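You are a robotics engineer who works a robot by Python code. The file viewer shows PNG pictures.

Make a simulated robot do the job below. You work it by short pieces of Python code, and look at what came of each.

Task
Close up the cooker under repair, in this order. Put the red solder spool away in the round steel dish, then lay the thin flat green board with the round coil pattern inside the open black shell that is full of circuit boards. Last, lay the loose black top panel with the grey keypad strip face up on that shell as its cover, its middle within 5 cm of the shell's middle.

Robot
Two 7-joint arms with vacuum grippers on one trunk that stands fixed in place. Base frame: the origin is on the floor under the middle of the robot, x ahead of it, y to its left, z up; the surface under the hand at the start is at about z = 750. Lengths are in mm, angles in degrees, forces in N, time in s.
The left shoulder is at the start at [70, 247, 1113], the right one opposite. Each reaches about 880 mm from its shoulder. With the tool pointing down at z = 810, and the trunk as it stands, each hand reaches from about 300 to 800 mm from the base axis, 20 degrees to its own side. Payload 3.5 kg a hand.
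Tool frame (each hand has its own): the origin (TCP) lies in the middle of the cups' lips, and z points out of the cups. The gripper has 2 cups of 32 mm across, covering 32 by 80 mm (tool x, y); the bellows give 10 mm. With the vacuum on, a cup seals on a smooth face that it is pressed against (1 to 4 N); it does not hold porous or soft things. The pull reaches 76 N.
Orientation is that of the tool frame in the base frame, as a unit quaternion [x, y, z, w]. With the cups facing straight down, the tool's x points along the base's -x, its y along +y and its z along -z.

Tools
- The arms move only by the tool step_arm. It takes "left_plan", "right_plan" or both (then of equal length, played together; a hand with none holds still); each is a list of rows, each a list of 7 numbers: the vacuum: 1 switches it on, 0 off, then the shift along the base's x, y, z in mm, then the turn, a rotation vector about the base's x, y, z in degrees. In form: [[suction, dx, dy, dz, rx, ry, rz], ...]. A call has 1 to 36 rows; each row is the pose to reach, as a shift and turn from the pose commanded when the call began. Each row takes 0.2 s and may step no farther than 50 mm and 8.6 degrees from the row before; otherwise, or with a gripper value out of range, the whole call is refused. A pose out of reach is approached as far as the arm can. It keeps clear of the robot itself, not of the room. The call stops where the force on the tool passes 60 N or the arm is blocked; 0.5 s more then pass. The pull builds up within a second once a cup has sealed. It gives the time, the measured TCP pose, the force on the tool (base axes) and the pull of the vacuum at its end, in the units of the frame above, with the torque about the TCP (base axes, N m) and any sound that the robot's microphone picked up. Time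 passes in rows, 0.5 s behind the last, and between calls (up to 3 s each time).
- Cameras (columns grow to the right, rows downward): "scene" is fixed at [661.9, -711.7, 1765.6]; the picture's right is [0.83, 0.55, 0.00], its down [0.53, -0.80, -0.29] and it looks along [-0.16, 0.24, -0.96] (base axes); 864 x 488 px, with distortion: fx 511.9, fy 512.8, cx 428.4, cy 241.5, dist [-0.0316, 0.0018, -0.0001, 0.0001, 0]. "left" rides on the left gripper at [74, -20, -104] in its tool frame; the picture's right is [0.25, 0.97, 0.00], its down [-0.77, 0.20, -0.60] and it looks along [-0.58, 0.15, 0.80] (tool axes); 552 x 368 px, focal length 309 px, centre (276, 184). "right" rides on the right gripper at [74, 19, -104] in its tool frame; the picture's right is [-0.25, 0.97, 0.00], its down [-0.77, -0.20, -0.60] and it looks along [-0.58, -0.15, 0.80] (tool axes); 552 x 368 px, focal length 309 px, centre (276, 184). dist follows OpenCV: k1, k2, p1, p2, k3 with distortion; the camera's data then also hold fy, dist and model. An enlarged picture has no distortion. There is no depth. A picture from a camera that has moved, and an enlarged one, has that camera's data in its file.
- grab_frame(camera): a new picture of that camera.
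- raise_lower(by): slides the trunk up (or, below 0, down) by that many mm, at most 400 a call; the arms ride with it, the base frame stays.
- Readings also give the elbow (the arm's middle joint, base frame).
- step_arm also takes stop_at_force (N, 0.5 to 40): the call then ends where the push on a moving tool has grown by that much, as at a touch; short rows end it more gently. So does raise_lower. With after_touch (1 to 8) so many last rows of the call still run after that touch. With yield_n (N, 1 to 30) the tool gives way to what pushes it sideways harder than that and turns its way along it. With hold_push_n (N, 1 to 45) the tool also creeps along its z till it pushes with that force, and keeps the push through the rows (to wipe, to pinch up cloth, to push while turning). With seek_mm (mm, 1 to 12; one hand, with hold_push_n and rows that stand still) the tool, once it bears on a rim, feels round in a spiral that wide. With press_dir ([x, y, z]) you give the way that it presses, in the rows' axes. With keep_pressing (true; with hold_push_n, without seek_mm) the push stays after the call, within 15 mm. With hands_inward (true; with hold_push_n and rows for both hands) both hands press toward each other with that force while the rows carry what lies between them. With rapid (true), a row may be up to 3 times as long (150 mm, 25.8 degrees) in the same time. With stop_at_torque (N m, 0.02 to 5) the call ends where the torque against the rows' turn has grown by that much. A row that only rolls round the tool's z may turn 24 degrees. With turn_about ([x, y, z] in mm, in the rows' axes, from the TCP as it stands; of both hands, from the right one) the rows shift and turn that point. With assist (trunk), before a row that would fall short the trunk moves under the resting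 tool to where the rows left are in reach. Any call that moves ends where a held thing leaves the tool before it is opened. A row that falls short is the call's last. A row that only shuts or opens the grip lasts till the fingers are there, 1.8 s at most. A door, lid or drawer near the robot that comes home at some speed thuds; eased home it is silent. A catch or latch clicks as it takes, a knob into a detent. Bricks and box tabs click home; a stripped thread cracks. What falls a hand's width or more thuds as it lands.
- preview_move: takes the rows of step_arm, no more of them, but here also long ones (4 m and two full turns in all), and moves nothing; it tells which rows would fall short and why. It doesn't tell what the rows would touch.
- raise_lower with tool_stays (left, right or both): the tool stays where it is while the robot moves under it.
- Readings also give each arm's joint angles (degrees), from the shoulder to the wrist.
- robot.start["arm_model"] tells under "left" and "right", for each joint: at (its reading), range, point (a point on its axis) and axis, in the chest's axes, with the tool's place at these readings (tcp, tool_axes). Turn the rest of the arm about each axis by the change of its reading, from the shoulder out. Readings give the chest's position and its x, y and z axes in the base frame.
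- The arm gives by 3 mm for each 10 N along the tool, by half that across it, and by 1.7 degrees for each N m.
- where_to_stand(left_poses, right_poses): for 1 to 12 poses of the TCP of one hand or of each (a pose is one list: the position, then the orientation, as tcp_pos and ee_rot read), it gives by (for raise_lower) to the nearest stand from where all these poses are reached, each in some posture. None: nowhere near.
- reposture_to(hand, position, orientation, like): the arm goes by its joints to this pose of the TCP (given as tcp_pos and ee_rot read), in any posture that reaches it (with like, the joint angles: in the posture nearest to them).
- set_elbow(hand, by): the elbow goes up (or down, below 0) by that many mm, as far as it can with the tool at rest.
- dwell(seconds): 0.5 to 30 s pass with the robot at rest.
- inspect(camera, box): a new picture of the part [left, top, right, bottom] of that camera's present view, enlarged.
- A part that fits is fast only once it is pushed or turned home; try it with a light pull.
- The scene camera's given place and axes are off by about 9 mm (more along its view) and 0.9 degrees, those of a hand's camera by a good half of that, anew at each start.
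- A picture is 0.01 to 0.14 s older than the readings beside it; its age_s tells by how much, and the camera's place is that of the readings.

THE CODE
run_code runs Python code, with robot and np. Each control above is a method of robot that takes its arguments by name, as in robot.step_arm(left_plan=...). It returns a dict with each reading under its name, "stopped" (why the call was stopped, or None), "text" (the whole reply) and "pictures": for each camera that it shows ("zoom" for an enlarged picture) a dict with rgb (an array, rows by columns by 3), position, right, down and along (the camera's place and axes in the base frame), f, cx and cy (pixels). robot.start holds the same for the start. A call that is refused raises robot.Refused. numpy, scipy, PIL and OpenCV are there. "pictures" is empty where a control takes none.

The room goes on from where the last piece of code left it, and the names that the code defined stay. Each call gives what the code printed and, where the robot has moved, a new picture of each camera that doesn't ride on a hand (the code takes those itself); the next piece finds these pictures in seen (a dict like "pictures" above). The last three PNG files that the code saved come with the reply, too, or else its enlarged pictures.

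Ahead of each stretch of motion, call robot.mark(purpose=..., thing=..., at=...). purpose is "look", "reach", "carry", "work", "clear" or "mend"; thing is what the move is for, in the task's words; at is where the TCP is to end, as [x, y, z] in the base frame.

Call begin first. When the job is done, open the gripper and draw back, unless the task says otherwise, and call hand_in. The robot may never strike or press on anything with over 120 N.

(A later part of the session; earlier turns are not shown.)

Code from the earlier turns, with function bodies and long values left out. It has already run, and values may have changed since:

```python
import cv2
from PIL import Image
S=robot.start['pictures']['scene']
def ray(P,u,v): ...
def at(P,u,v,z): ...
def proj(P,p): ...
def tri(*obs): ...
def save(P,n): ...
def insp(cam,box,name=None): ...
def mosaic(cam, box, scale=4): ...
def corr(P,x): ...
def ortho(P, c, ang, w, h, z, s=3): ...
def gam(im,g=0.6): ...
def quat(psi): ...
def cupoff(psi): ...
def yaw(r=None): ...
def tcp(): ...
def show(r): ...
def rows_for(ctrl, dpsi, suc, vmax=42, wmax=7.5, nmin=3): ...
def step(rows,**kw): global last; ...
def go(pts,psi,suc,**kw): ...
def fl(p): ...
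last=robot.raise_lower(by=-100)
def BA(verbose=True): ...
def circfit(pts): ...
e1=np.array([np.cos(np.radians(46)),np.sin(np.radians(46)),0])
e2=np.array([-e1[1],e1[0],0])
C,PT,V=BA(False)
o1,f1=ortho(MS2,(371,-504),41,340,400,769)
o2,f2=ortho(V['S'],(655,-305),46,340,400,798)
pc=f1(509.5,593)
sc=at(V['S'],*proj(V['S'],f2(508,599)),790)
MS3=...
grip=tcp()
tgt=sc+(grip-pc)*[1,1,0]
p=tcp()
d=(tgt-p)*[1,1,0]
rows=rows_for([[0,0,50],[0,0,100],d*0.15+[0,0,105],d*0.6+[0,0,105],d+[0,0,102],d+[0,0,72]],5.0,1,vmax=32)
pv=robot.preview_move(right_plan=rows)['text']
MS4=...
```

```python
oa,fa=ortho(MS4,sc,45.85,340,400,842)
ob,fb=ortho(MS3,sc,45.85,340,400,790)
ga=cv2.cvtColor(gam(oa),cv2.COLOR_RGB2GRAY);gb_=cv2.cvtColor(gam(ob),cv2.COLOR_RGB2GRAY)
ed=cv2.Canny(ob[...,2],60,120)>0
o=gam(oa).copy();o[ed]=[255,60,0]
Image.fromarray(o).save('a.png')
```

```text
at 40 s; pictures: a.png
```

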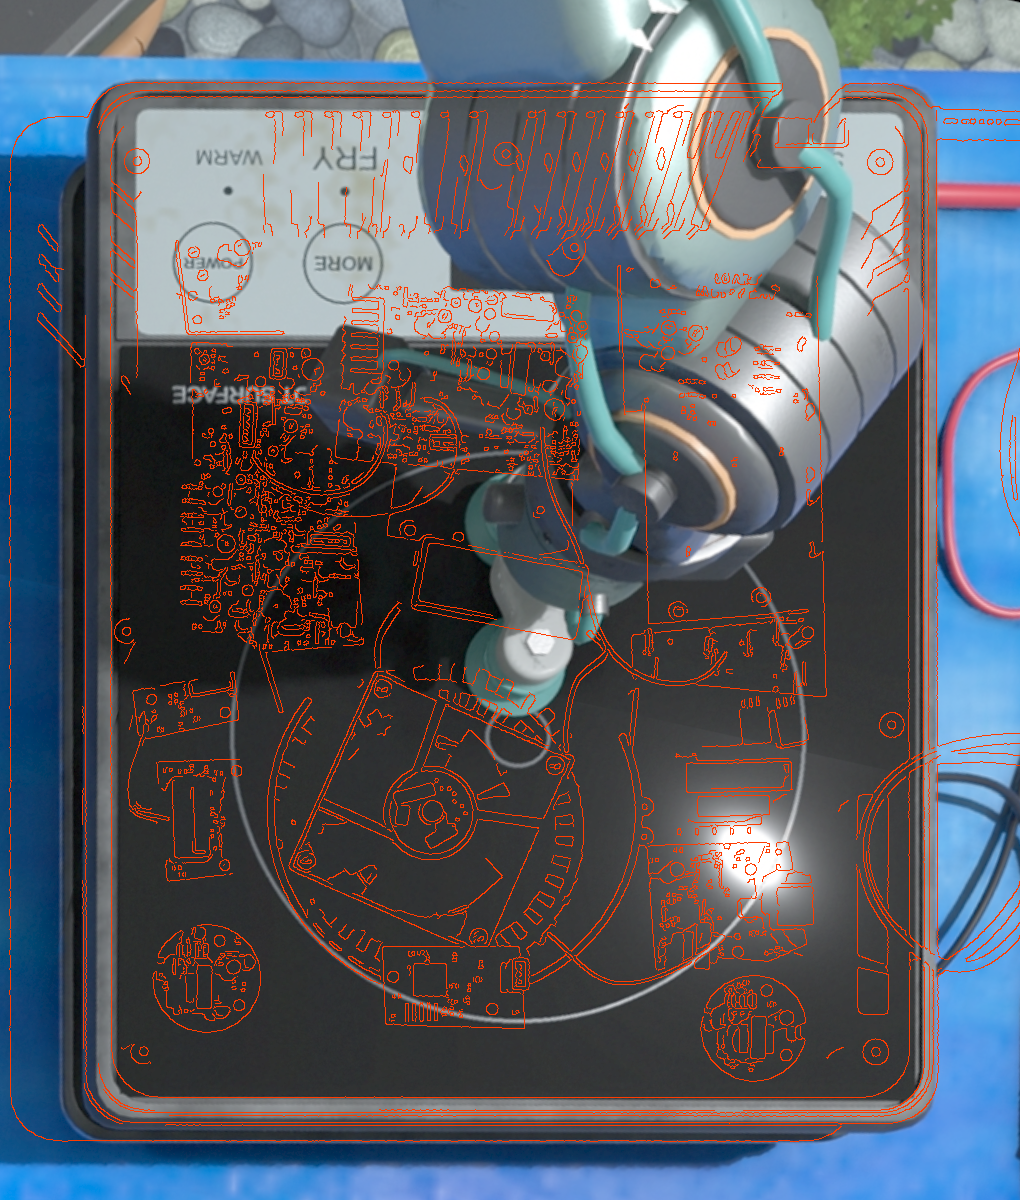

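```python
c=-2.0*e1
zs=[-5,-10,-15,-20,-24,-28]+[-30-2*i for i in range(9)]
step([[1,float(c[0]*min(1,(i+1)/3)),float(c[1]*min(1,(i+1)/3)),z,0,0,0] for i,z in enumerate(zs)],stop_at_force=7)
MS5=corr(mosaic('scene',[430,110,700,350],4),C['scene']);save(MS5,'MS5.png')
ML3=mosaic('left',[0,0,300,260],3);Image.fromarray(gam(ML3['rgb'])).save('ML3.png')
```

```text
t 42.1 tcp [653.3, -304.3, 812.3] rot [-0.4 -0.5 45.6] F [0.3, 0.2, -4.2] M [0.0, -0.05, 0.01] pull 75.7 stop stopped in row 10 (right hand): the force on the tool changed by as much as was asked; the commanded pose now lies on the row's line, as far along as the tool got []
at 42 s; pictures: scene, MS5.png, ML3.png
```

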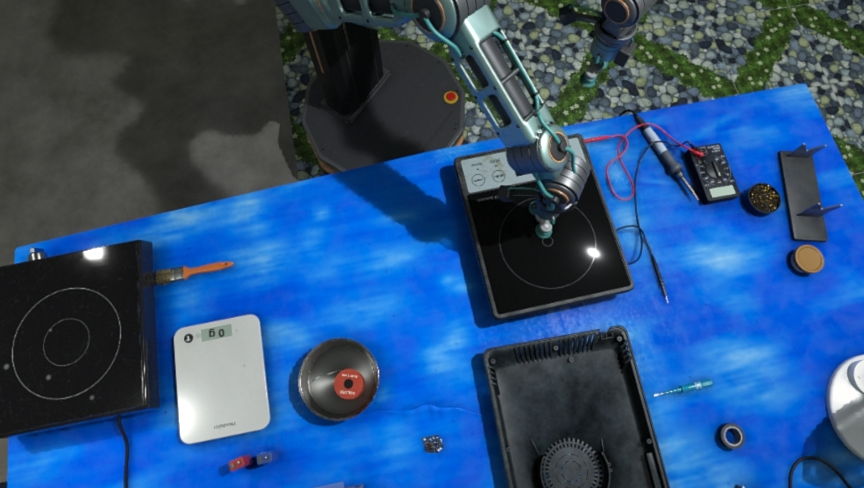

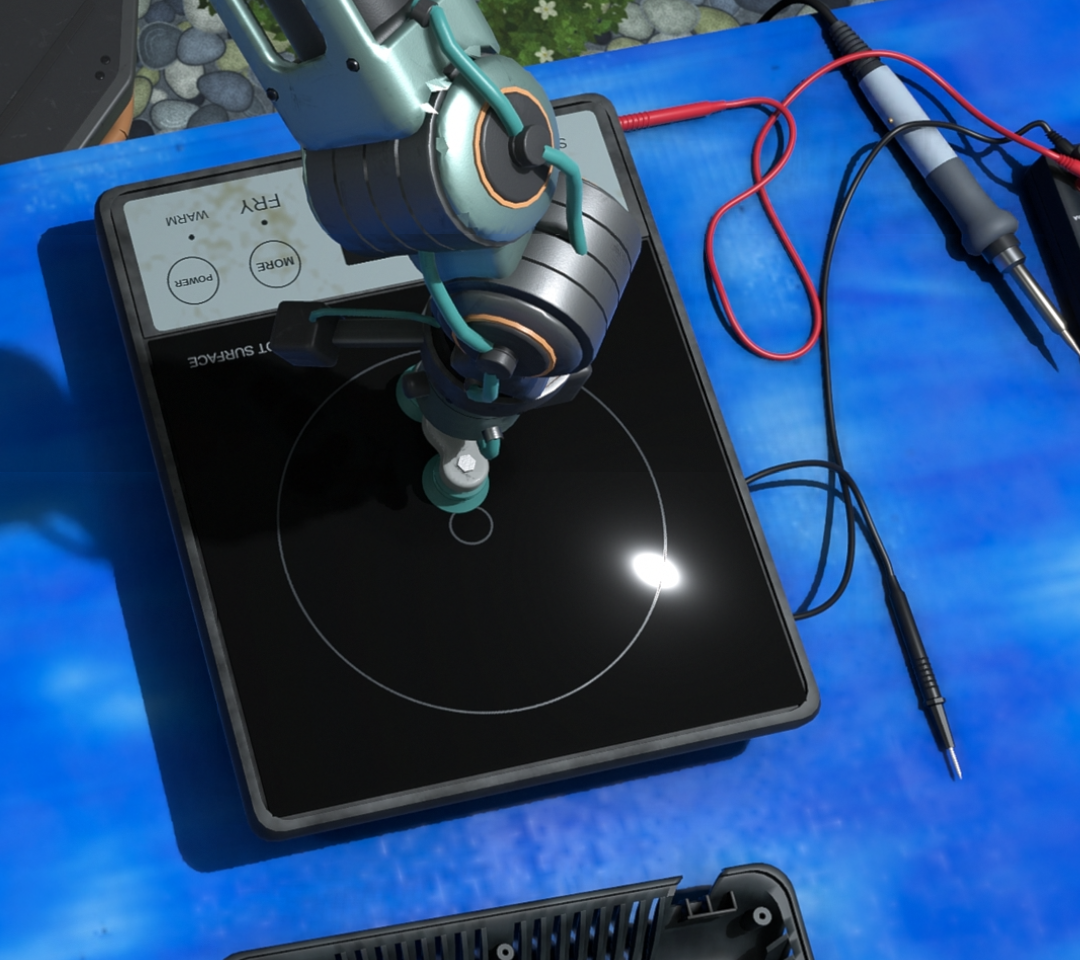

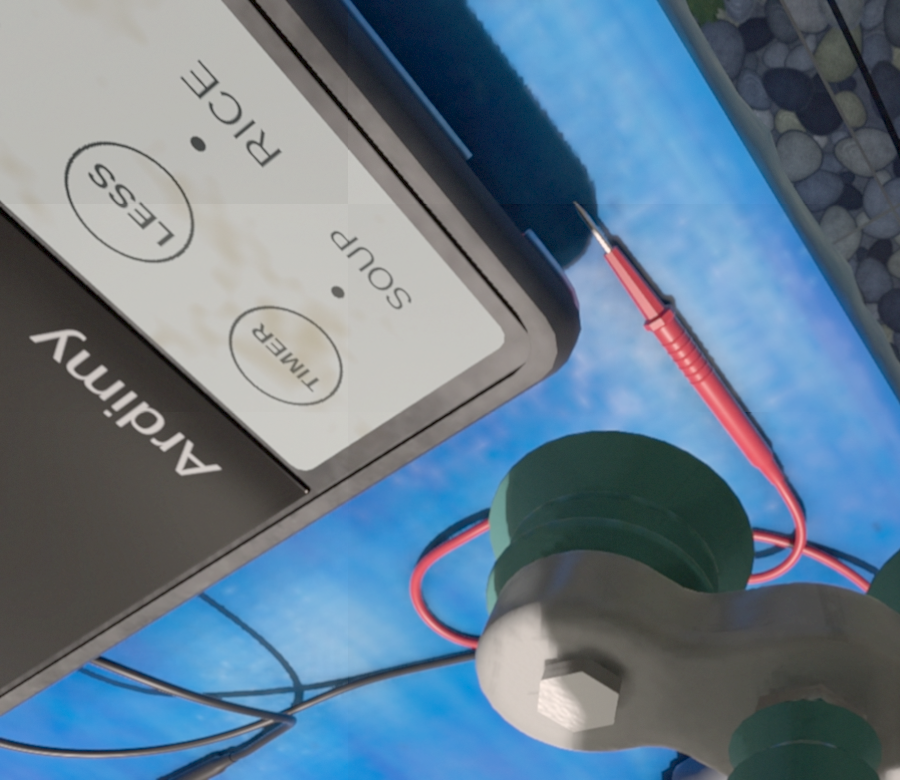

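```python
p=tcp();end=p+[-70,-70,140]
robot.mark(purpose='clear',thing='top panel',at=fl(end))
step([[1,0,0,-1,0,0,0],[0,0,0,-1,0,0,0],[0,0,0,-1,0,0,0],[0,0,0,-1,0,0,0]]+rows_for([[0,0,60],[0,0,120],end-p],0,0,vmax=32))
MS6=corr(mosaic('scene',[270,110,700,470],4),C['scene']);save(MS6,'MS6.png')
MR5=corr(mosaic('right',[0,0,552,290],3),C['right']);Image.fromarray(gam(MR5['rgb'])).save('MR5.png')
ML4=corr(mosaic('left',[0,0,300,260],3),C['left']);Image.fromarray(gam(ML4['rgb'])).save('ML4.png')
```

```text
t 45.7 tcp [581.6, -375.8, 951.5] rot [ 0.2  0.  45.6] F [0.2, -0.3, -1.0] M [-0.01, -0.01, 0.01] pull 0.1 stop None []
at 46 s; pictures: scene, MS6.png, MR5.png, ML4.png
```

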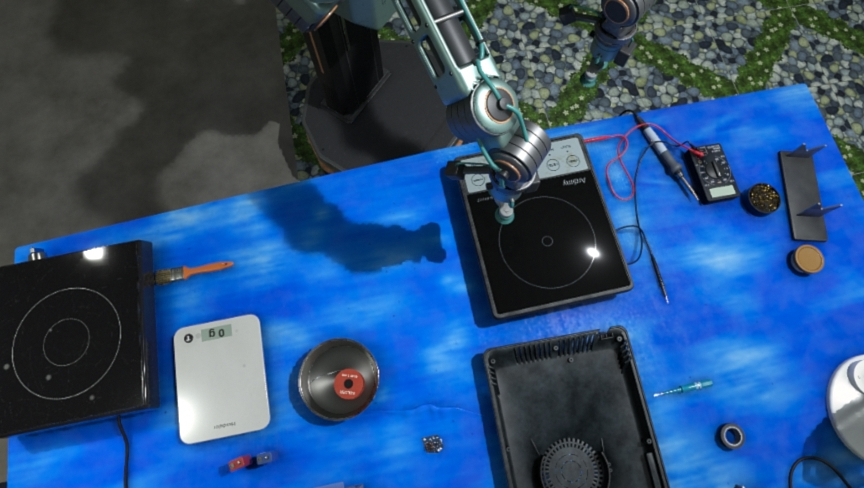

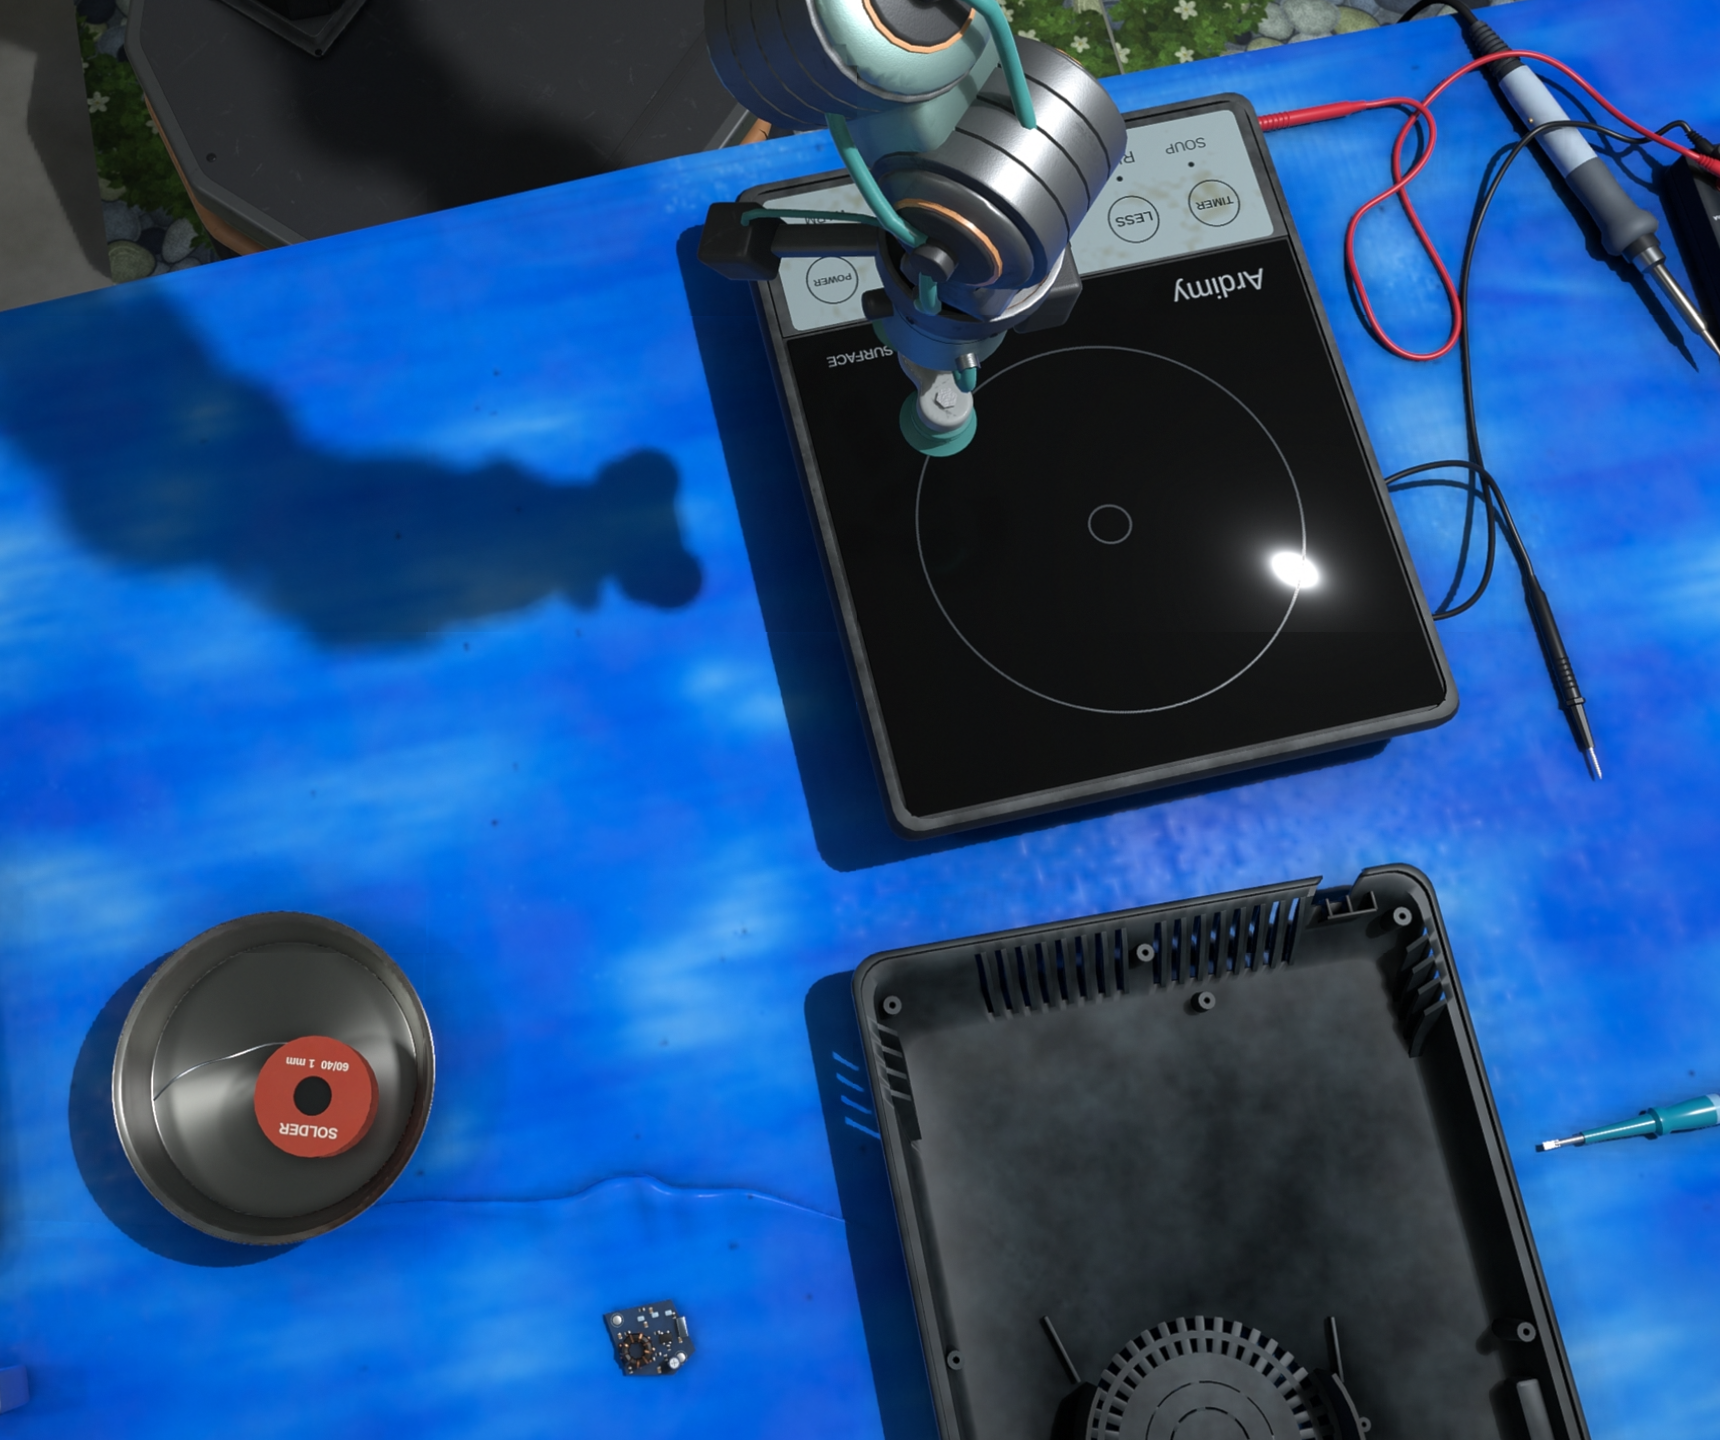

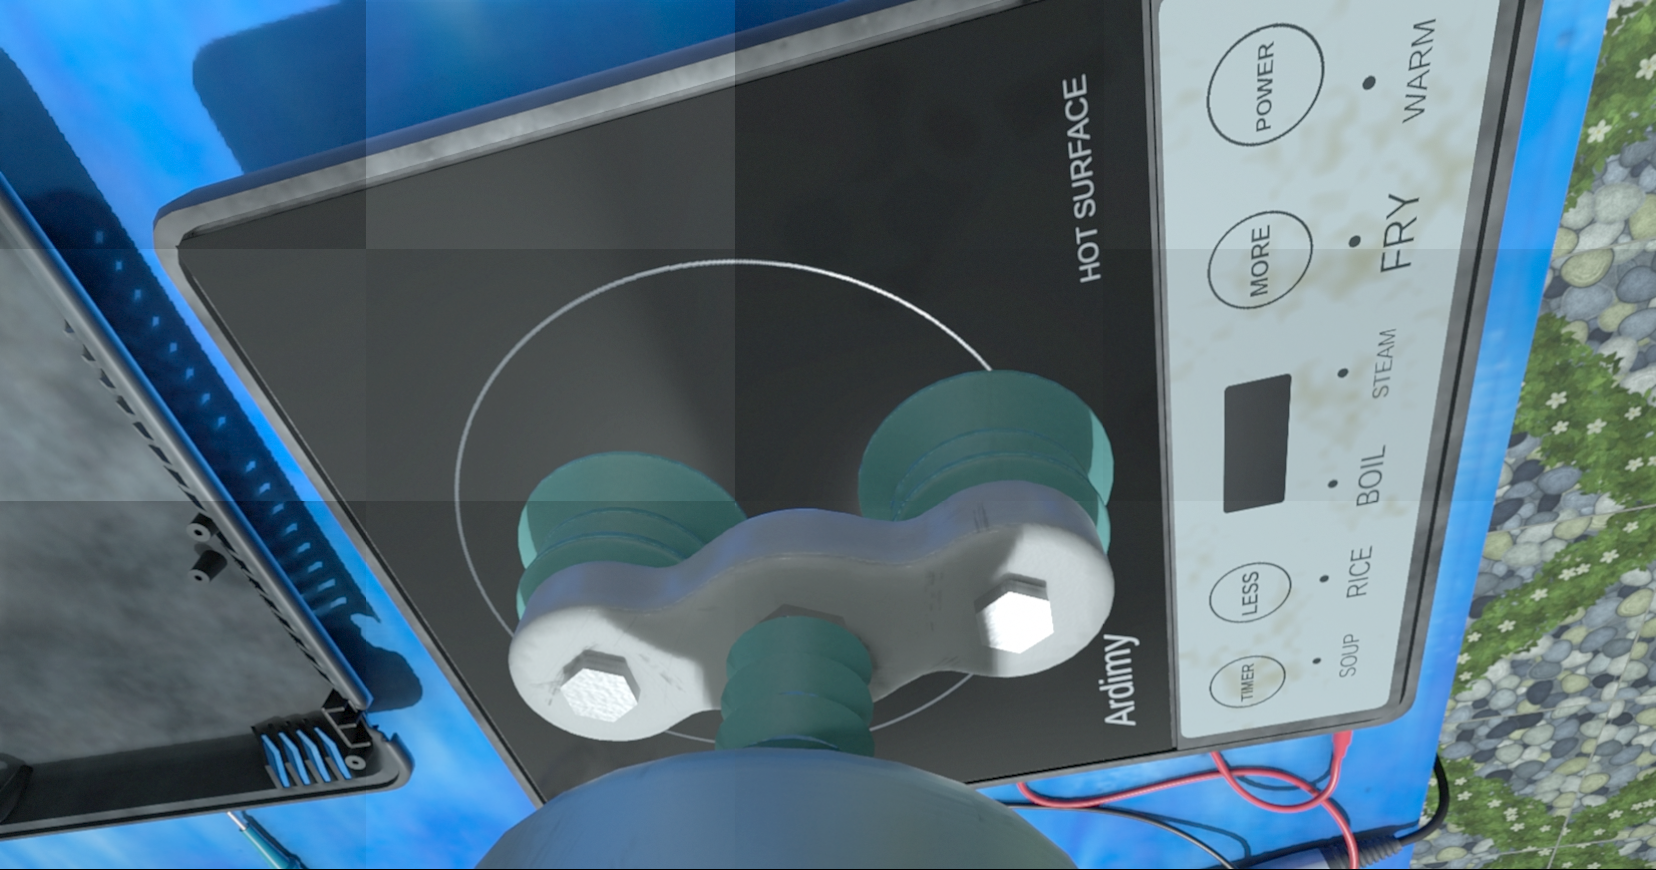

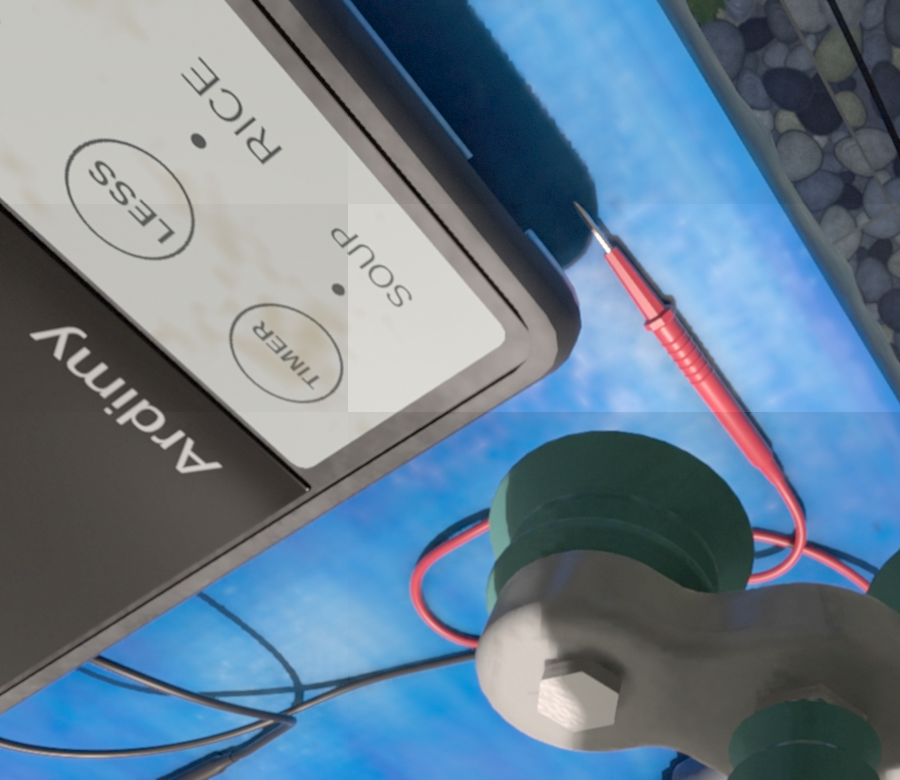

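```python
print('soup',tri((MS6,1191,164),(MR5,1317,661),(ML4,338,290)))
print('power',tri((MS6,833,279),(MR5,1265,88)))
print('far corner',tri((MS6,916,817),(MR5,177,245)))
cc=at(MS6,1110,524,813);mid=cc+45.5*e2
print('panel middle',mid,'shell middle',sc,'off',np.linalg.norm((mid-sc)[:2]))
d=cv2.absdiff(cv2.GaussianBlur(seen['scene']['rgb'],(5,5),0),cv2.GaussianBlur(S['rgb'],(5,5),0))
Image.fromarray(np.clip(d.astype(int)*3,0,255).astype(np.uint8)).save('d.png')
```

```text
soup (array([ 625.2, -141.3,  813.2]), [1.0, 0.9, 0.3])
power (array([ 503.7, -299.9,  814.3]), [0.8, 0.8])
far corner (array([ 681. , -513.6,  813.5]), [1.5, 1.5])
panel middle [ 654.2 -303.6  813. ] shell middle [ 654.3 -301.9  790. ] off 1.6630263189496264
at 46 s; pictures: d.png
```

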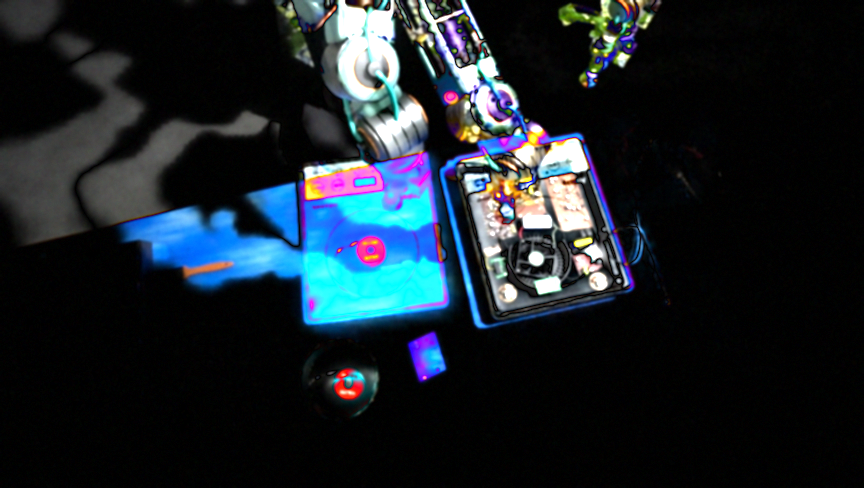

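Request:
hand_in()

```text
Handed in.
```

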